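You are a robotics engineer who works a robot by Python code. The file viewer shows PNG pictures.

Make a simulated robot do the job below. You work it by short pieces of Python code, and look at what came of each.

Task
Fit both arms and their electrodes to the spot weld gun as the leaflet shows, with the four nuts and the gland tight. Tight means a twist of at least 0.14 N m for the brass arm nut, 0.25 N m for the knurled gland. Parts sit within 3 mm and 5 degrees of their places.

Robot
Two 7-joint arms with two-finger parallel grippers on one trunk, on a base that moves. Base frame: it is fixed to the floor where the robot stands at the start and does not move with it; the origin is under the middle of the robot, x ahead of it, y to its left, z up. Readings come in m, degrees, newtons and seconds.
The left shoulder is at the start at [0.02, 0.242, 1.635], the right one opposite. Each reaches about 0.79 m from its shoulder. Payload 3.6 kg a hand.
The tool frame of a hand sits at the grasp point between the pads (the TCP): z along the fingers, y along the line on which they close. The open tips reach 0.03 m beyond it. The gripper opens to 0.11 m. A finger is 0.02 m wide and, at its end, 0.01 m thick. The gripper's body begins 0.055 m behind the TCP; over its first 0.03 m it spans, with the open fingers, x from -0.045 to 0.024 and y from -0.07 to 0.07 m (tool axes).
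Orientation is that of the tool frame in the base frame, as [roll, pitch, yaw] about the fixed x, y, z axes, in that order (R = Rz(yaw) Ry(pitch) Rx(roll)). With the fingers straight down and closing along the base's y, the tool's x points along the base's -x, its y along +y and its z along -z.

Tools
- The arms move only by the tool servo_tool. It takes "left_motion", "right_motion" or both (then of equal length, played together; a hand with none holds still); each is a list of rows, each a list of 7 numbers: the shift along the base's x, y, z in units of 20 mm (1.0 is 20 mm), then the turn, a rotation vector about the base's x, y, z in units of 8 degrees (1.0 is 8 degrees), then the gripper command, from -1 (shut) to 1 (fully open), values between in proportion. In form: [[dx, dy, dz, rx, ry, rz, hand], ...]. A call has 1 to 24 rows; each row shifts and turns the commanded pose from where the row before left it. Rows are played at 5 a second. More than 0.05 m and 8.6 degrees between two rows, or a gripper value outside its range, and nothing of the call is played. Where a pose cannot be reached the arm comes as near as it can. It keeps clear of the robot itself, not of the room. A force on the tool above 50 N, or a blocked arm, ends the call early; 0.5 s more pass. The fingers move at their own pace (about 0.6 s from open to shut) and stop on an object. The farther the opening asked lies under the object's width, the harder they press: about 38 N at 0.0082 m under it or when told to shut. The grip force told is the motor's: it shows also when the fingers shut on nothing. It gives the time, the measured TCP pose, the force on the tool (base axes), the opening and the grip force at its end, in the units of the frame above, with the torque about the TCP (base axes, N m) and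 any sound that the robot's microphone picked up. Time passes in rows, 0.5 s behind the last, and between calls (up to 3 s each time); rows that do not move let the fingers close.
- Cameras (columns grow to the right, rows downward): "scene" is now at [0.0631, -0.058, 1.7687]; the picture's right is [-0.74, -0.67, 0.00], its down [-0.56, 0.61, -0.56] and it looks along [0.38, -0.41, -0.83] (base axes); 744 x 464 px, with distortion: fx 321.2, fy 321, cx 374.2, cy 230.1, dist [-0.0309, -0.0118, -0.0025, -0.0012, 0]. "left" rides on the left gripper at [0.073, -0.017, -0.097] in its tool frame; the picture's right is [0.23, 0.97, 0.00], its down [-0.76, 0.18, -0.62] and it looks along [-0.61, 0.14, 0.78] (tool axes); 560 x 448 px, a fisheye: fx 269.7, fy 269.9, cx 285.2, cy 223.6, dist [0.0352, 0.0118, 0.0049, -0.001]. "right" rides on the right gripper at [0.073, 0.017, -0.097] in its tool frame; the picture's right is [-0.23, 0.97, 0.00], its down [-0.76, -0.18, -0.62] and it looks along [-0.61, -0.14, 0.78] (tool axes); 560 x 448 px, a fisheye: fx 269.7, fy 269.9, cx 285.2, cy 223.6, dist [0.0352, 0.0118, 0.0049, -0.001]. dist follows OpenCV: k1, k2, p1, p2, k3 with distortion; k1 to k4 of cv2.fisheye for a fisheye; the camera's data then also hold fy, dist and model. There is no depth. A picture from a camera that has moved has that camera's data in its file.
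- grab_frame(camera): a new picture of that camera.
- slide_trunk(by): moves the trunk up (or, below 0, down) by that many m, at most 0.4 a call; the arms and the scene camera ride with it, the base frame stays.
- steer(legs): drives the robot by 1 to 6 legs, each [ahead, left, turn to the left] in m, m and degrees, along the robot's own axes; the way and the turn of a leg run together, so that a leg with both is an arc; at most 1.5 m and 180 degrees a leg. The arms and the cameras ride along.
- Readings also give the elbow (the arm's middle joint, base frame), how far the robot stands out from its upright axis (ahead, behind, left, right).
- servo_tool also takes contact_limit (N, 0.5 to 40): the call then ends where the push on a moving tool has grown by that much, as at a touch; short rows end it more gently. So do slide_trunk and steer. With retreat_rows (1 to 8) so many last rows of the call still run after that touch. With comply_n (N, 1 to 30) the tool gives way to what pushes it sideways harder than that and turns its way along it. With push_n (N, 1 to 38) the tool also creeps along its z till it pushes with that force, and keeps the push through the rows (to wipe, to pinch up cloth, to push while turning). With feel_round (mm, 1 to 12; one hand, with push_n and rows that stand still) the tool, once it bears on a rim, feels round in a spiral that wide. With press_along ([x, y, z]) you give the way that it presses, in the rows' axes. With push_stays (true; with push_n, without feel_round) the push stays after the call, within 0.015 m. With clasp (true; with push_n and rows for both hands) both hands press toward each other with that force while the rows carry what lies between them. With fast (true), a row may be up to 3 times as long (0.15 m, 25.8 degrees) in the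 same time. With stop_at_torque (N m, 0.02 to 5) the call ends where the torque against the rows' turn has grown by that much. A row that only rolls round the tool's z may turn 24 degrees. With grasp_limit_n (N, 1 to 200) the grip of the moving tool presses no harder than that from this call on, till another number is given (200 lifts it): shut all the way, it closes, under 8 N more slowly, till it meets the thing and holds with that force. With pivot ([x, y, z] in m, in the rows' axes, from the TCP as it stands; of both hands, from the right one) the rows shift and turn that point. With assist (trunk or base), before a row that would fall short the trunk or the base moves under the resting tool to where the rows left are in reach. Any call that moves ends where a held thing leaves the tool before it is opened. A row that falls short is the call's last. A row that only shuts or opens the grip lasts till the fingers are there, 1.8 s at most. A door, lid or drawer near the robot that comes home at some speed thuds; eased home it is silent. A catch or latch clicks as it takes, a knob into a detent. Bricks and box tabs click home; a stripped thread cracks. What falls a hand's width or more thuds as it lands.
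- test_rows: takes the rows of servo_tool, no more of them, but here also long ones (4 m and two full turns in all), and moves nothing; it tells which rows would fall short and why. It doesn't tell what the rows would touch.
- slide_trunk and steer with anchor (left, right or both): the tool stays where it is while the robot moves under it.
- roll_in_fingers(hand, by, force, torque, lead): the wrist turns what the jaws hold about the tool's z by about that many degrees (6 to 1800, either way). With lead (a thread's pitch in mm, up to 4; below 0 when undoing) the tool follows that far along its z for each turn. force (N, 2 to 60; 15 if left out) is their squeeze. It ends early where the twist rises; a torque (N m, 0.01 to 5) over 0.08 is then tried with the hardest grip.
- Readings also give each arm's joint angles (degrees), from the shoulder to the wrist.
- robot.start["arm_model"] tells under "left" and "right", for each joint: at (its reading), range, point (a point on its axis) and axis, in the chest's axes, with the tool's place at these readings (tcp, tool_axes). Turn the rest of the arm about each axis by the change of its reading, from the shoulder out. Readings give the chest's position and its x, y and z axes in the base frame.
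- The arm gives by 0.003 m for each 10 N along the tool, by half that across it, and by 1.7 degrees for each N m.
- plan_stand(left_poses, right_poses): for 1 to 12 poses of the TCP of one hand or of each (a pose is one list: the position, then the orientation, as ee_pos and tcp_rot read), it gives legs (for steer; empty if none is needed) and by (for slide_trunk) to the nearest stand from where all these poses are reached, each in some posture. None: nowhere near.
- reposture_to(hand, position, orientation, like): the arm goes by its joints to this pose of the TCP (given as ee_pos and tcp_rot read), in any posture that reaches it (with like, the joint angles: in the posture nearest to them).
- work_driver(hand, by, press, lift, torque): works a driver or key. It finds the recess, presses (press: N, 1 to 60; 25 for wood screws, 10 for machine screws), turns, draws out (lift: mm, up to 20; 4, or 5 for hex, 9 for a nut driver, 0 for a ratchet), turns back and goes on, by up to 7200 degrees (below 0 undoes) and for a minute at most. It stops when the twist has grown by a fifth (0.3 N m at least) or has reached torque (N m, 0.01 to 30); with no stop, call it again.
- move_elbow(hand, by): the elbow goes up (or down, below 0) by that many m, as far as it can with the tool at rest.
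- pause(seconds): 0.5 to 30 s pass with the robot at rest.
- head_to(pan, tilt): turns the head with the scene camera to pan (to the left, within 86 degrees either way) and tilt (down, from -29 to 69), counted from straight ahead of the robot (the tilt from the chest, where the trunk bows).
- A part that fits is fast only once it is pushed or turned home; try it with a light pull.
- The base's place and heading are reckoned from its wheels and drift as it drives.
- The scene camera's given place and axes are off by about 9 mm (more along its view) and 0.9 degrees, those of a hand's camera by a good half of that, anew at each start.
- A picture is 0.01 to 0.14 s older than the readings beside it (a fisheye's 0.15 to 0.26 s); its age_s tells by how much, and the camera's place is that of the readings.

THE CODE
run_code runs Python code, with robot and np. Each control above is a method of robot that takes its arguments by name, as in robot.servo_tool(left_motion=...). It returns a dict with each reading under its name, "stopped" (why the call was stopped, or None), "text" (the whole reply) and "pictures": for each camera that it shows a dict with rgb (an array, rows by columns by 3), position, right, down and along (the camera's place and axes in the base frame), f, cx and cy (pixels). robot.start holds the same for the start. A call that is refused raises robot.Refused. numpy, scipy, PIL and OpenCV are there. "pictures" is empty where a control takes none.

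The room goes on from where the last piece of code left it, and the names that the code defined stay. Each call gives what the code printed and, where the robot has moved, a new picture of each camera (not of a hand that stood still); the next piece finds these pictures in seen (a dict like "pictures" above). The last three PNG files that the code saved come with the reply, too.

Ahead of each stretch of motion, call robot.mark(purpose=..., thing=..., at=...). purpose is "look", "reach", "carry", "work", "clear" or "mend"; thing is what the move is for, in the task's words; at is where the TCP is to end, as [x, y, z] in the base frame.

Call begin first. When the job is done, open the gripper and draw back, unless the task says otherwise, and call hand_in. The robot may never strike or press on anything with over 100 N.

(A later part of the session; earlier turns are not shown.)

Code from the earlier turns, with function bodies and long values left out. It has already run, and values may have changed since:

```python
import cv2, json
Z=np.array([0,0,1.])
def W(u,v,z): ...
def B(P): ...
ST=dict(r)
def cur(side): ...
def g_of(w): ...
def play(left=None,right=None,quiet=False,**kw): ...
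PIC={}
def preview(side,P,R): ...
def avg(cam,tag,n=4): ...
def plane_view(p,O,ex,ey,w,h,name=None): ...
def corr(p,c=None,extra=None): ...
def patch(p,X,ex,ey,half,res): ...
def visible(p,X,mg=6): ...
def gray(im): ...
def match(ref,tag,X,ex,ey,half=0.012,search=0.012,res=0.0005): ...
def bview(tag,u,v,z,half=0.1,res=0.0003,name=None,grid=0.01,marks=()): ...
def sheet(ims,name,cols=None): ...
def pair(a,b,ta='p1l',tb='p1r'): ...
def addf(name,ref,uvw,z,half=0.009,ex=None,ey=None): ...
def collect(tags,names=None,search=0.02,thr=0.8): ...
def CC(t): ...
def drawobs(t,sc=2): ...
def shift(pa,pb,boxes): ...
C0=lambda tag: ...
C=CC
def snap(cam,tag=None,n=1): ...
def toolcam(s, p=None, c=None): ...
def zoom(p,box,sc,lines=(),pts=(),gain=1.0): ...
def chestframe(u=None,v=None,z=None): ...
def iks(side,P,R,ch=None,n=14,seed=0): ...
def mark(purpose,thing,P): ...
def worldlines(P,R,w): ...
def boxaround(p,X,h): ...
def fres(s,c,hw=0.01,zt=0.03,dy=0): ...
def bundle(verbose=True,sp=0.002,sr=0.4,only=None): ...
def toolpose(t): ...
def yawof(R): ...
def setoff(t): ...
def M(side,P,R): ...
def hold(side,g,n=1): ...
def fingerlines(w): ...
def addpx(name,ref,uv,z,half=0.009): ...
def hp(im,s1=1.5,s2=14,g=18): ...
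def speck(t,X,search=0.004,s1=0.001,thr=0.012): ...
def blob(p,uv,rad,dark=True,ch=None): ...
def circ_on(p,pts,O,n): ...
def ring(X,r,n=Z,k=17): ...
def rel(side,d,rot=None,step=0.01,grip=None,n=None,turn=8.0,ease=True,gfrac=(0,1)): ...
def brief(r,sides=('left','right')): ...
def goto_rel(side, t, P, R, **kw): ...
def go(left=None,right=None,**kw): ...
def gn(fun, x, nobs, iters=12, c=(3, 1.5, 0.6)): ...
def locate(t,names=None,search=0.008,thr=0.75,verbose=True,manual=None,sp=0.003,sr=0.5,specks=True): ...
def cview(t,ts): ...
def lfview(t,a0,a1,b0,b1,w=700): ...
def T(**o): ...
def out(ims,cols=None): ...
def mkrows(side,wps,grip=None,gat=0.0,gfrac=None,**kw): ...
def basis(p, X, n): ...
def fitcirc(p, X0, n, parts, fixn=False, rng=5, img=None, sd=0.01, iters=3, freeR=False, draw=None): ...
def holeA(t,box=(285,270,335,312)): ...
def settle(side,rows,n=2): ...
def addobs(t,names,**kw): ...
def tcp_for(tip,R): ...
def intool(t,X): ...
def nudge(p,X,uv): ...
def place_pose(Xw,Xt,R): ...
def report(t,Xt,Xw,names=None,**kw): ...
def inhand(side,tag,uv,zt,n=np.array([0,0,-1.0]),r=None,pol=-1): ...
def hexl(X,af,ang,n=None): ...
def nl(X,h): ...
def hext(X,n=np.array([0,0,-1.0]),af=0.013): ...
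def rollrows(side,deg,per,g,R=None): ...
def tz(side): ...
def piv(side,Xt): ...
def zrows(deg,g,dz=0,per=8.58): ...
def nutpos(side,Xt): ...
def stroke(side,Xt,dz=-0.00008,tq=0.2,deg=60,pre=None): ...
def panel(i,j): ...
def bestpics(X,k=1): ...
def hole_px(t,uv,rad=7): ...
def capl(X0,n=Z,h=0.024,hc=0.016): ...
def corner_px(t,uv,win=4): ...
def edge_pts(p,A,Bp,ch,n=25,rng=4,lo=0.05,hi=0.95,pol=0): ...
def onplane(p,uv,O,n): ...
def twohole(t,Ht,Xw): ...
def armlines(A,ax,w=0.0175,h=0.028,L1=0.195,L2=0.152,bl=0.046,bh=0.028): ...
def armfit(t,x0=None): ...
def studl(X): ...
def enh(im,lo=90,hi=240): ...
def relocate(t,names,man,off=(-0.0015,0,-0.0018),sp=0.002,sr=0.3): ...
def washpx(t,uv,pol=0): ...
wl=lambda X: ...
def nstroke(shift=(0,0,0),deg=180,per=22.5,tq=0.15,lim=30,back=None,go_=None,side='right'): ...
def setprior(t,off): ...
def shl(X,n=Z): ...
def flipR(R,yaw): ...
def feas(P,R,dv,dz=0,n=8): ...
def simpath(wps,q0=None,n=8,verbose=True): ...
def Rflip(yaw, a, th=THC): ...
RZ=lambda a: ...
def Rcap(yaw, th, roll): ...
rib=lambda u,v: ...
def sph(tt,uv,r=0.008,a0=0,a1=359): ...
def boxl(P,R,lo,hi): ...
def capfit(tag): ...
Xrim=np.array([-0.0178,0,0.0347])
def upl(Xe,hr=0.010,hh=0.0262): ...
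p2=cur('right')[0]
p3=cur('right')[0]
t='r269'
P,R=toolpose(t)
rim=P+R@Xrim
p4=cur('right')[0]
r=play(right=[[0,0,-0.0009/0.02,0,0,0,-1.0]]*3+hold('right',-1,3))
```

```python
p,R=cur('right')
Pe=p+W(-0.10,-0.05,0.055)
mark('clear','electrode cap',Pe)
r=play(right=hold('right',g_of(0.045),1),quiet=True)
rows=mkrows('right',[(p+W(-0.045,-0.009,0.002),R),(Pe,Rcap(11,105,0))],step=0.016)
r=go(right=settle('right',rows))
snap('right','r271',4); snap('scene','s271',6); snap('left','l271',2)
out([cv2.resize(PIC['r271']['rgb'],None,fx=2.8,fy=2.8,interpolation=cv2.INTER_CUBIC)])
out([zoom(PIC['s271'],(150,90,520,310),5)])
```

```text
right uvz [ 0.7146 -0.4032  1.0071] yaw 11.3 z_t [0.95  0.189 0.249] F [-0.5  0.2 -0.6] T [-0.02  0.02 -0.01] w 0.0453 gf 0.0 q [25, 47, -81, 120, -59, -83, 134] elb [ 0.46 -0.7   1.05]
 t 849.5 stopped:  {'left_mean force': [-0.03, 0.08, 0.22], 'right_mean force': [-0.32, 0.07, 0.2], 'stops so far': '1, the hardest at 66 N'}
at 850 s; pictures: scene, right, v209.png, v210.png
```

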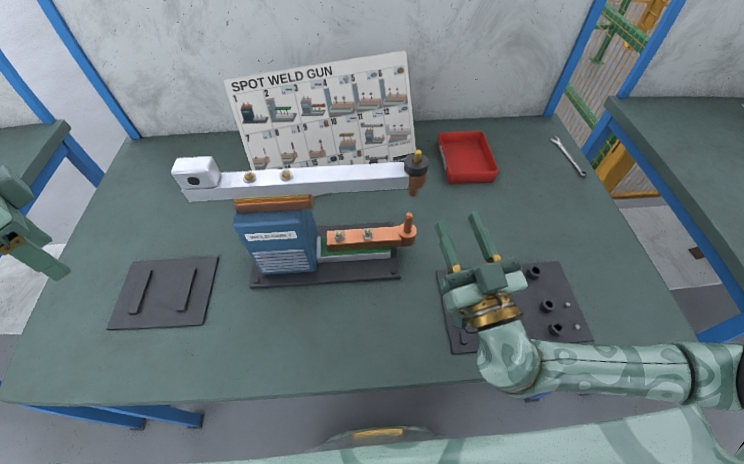

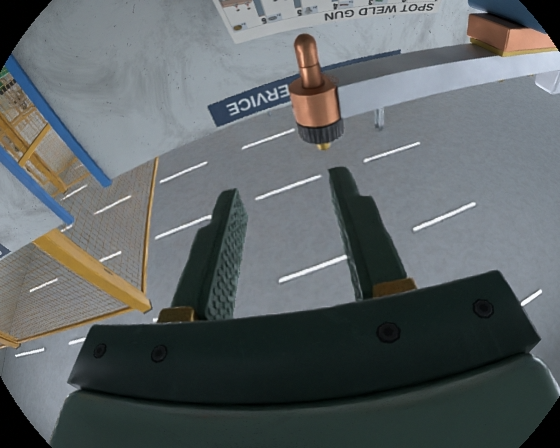

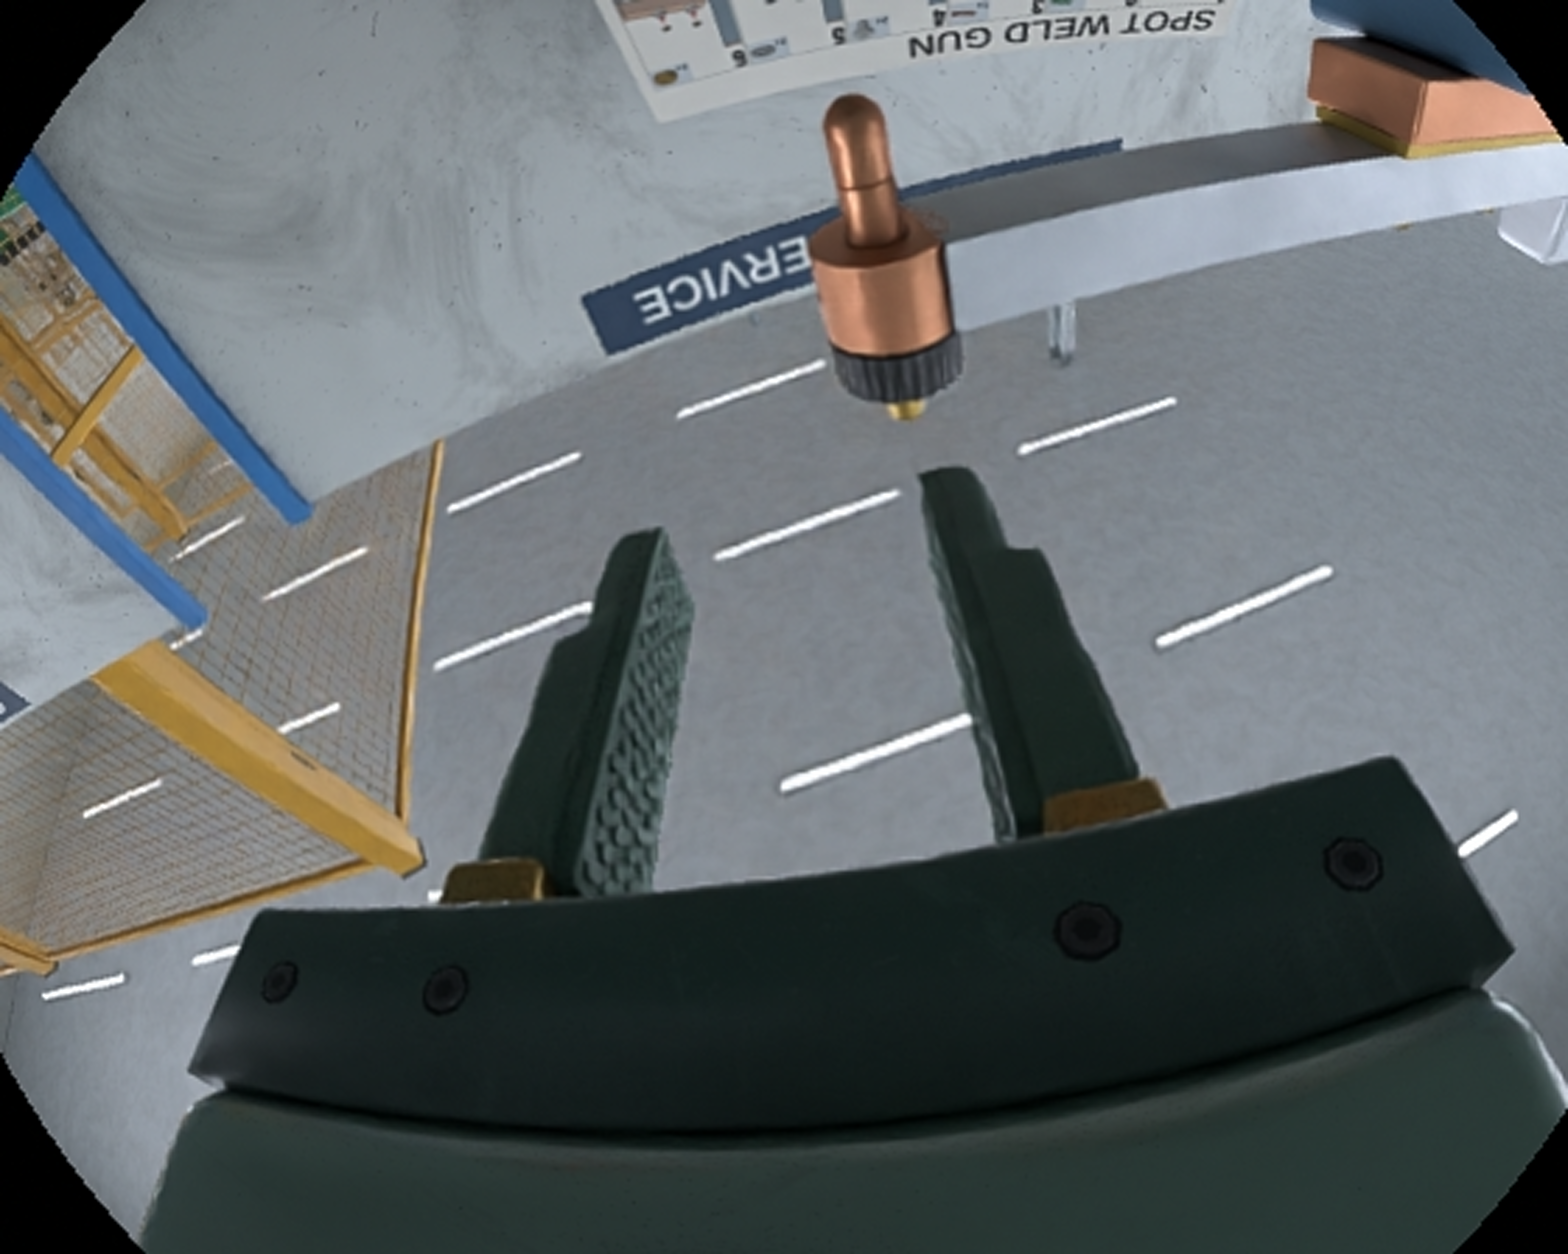

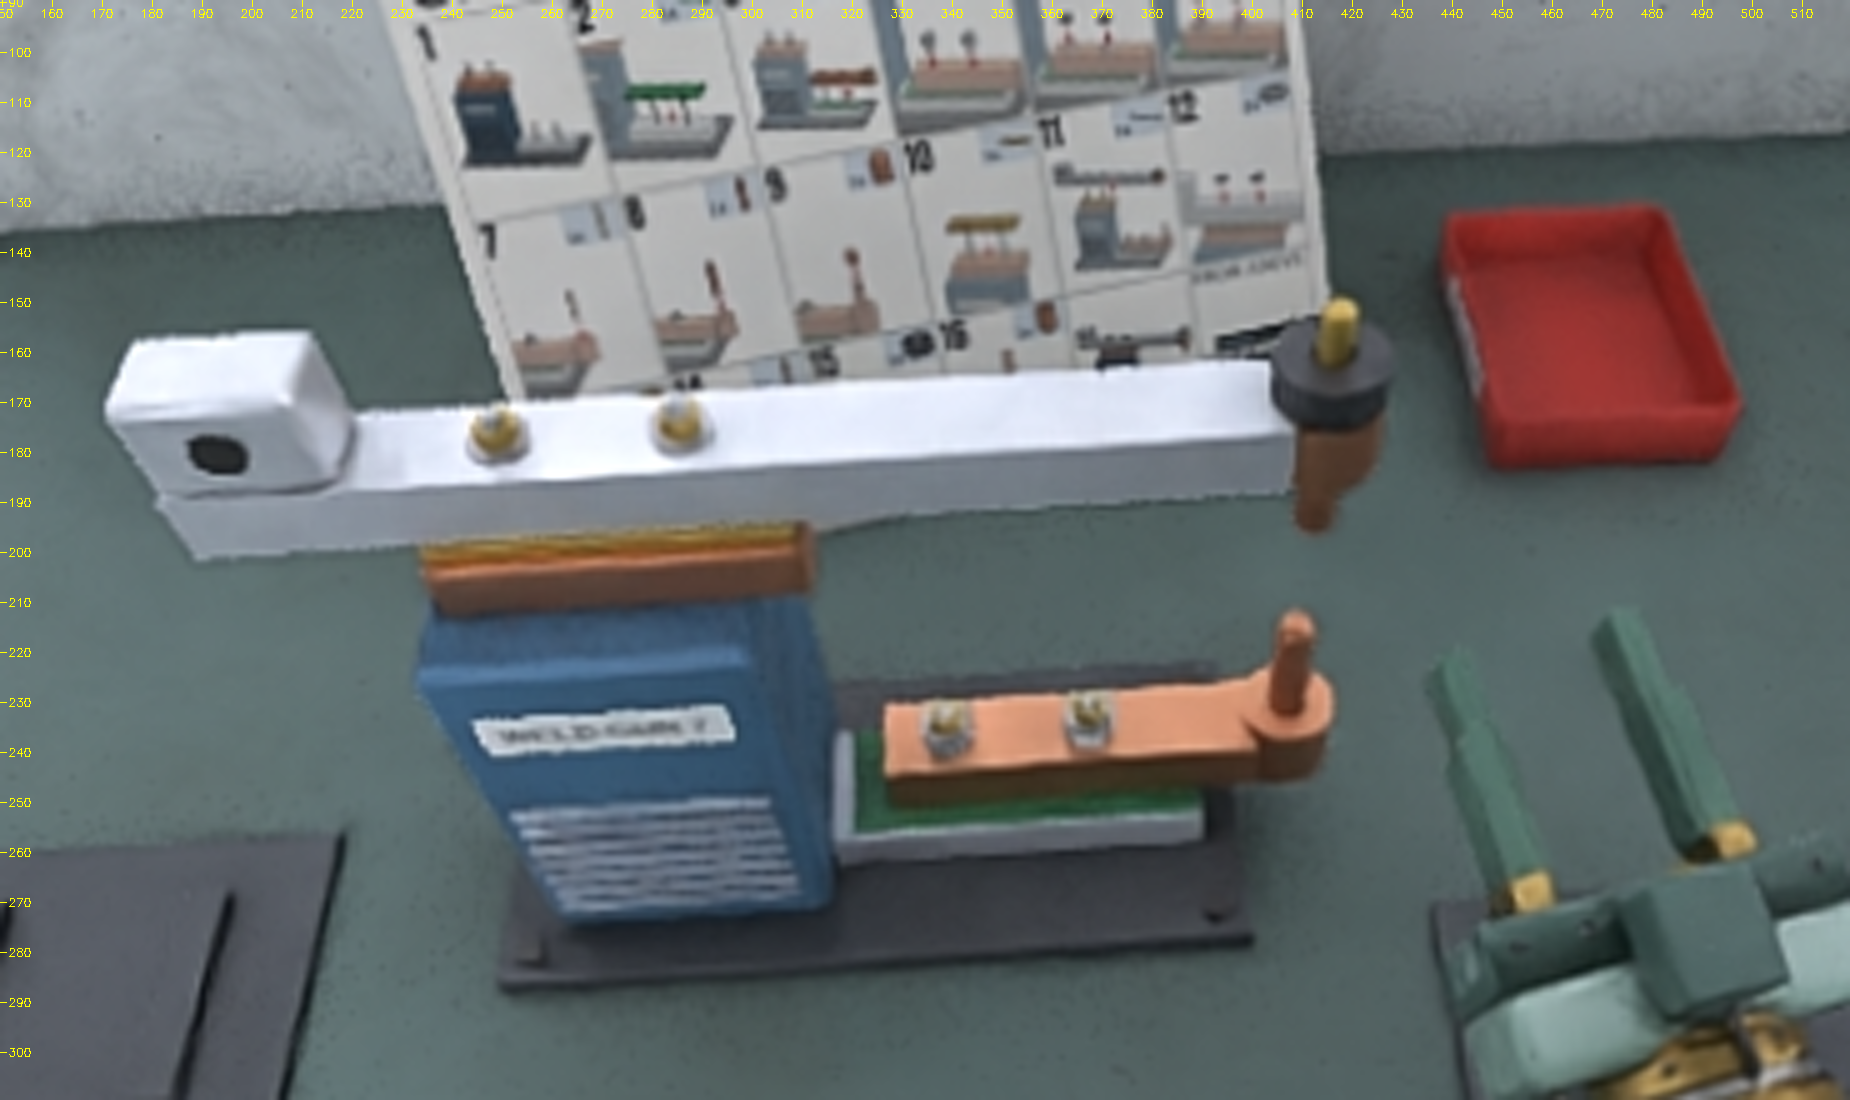

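```python
rot=lambda im: np.ascontiguousarray(im[::-1,::-1])
out([rot(cv2.resize(PIC['r271']['rgb'][0:170,270:560],None,fx=5,fy=5,interpolation=cv2.INTER_CUBIC))])
out([rot(cv2.resize(PIC['r259']['rgb'][60:290,345:560],None,fx=5,fy=5,interpolation=cv2.INTER_CUBIC)),rot(cv2.resize(PIC['r244']['rgb'][160:310,270:560],None,fx=4,fy=4,interpolation=cv2.INTER_CUBIC))])
print(ST['right_grip_width'],ST['left_grip_width'],ST.get('stops so far'))
```

```text
0.0453 0.0617 1, the hardest at 66 N
at 850 s; pictures: v211.png, v212.png
```

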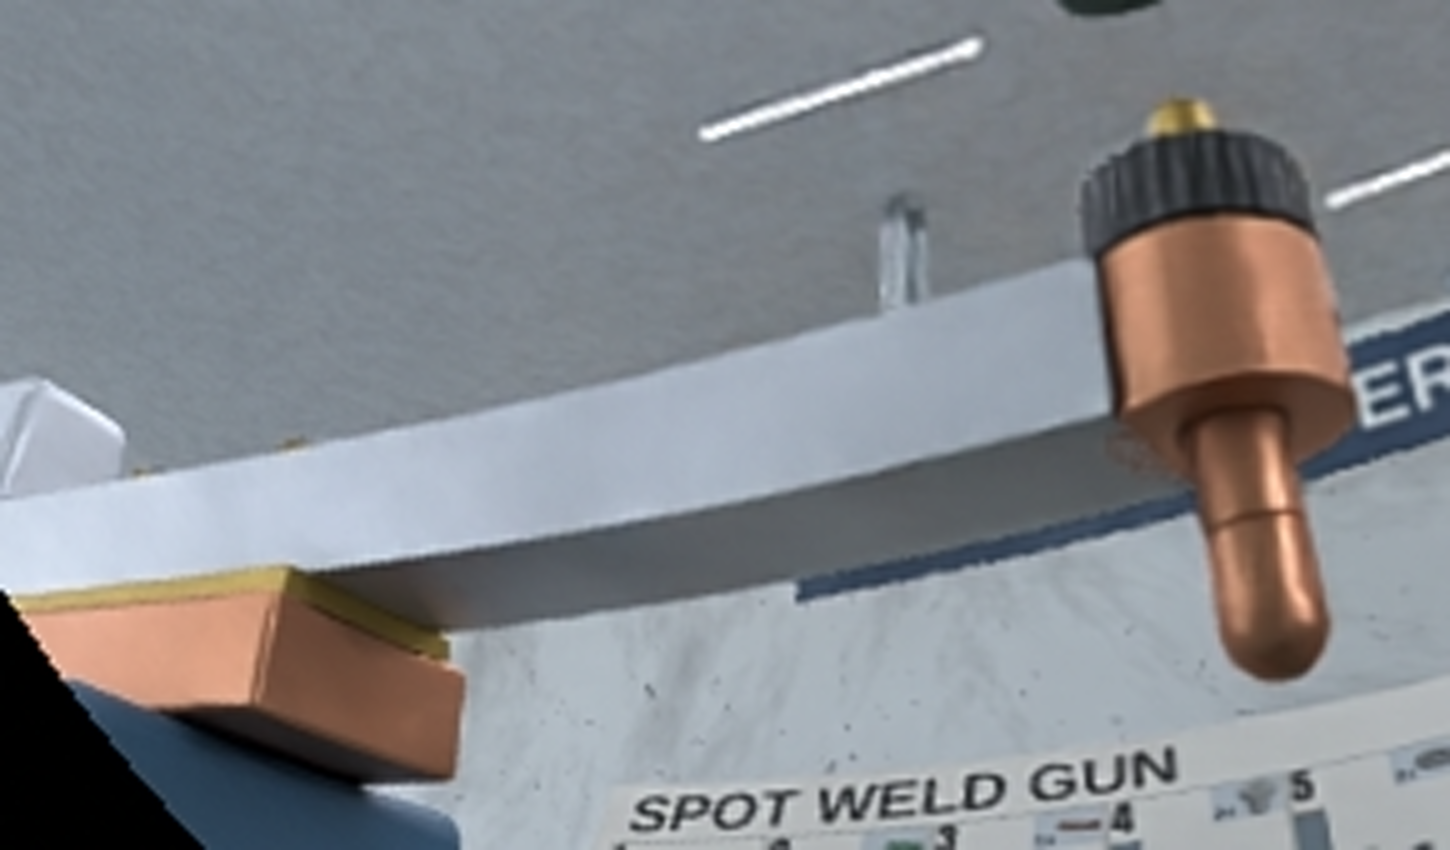

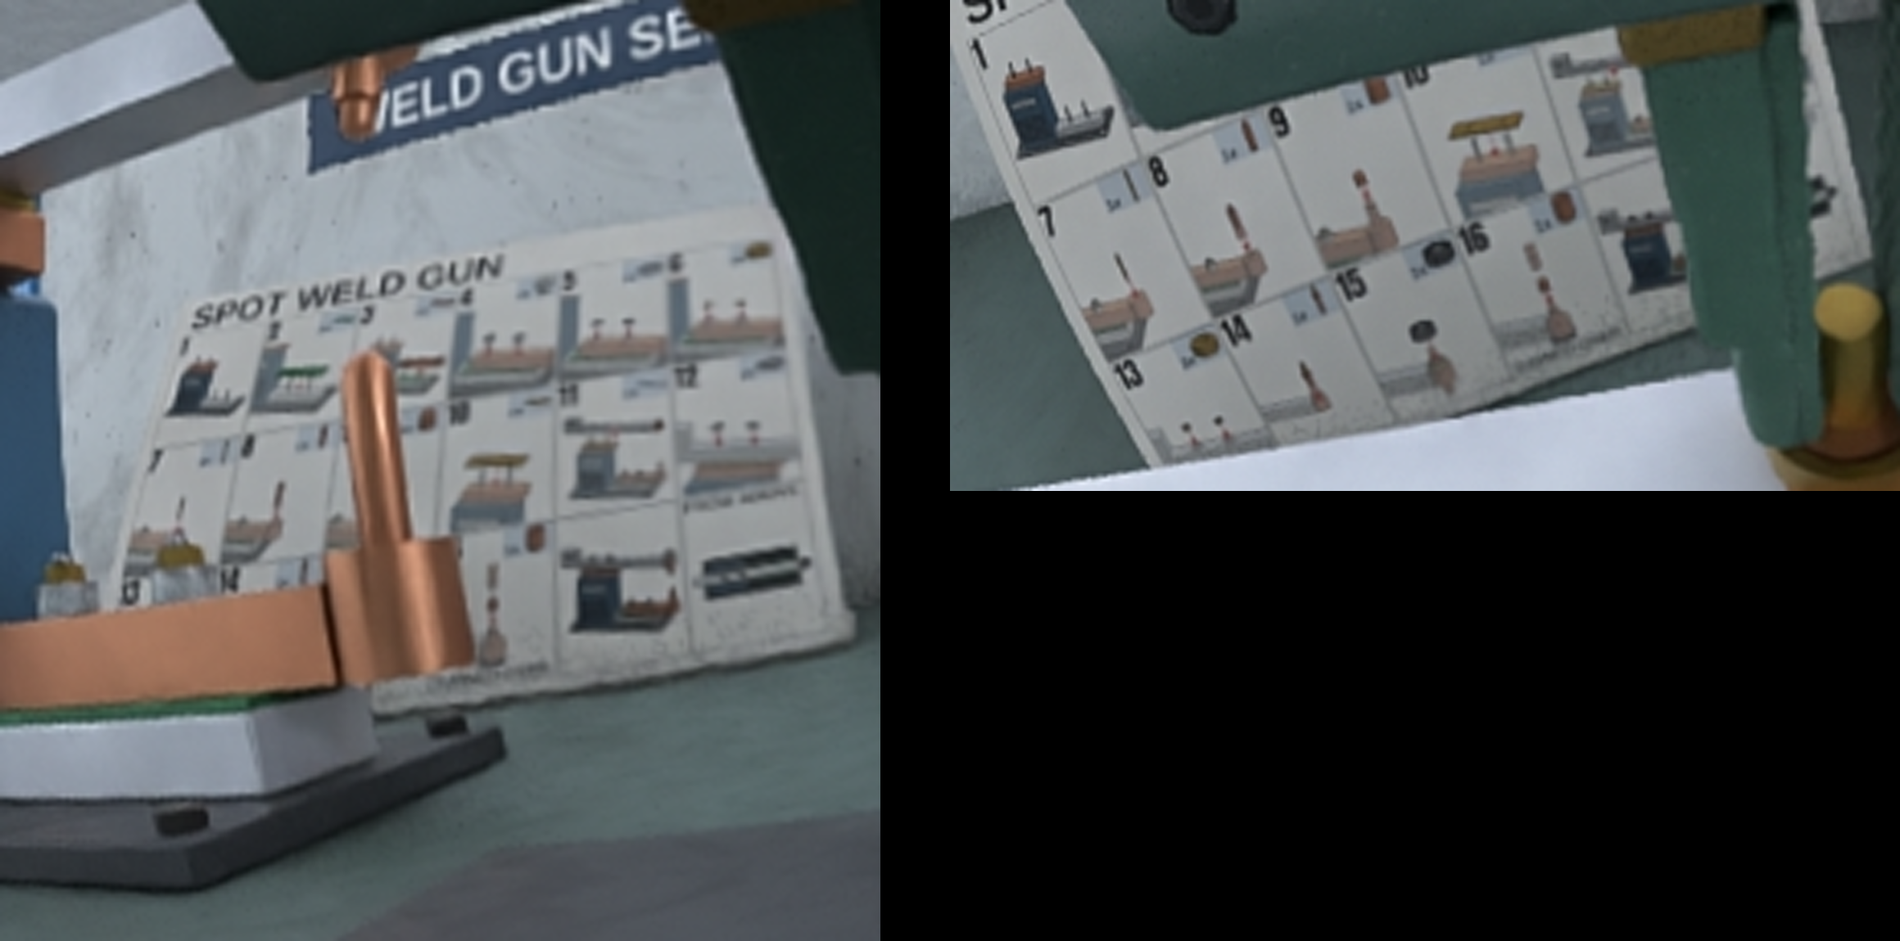

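Request:
hand_in()

```text
Handed in.
```

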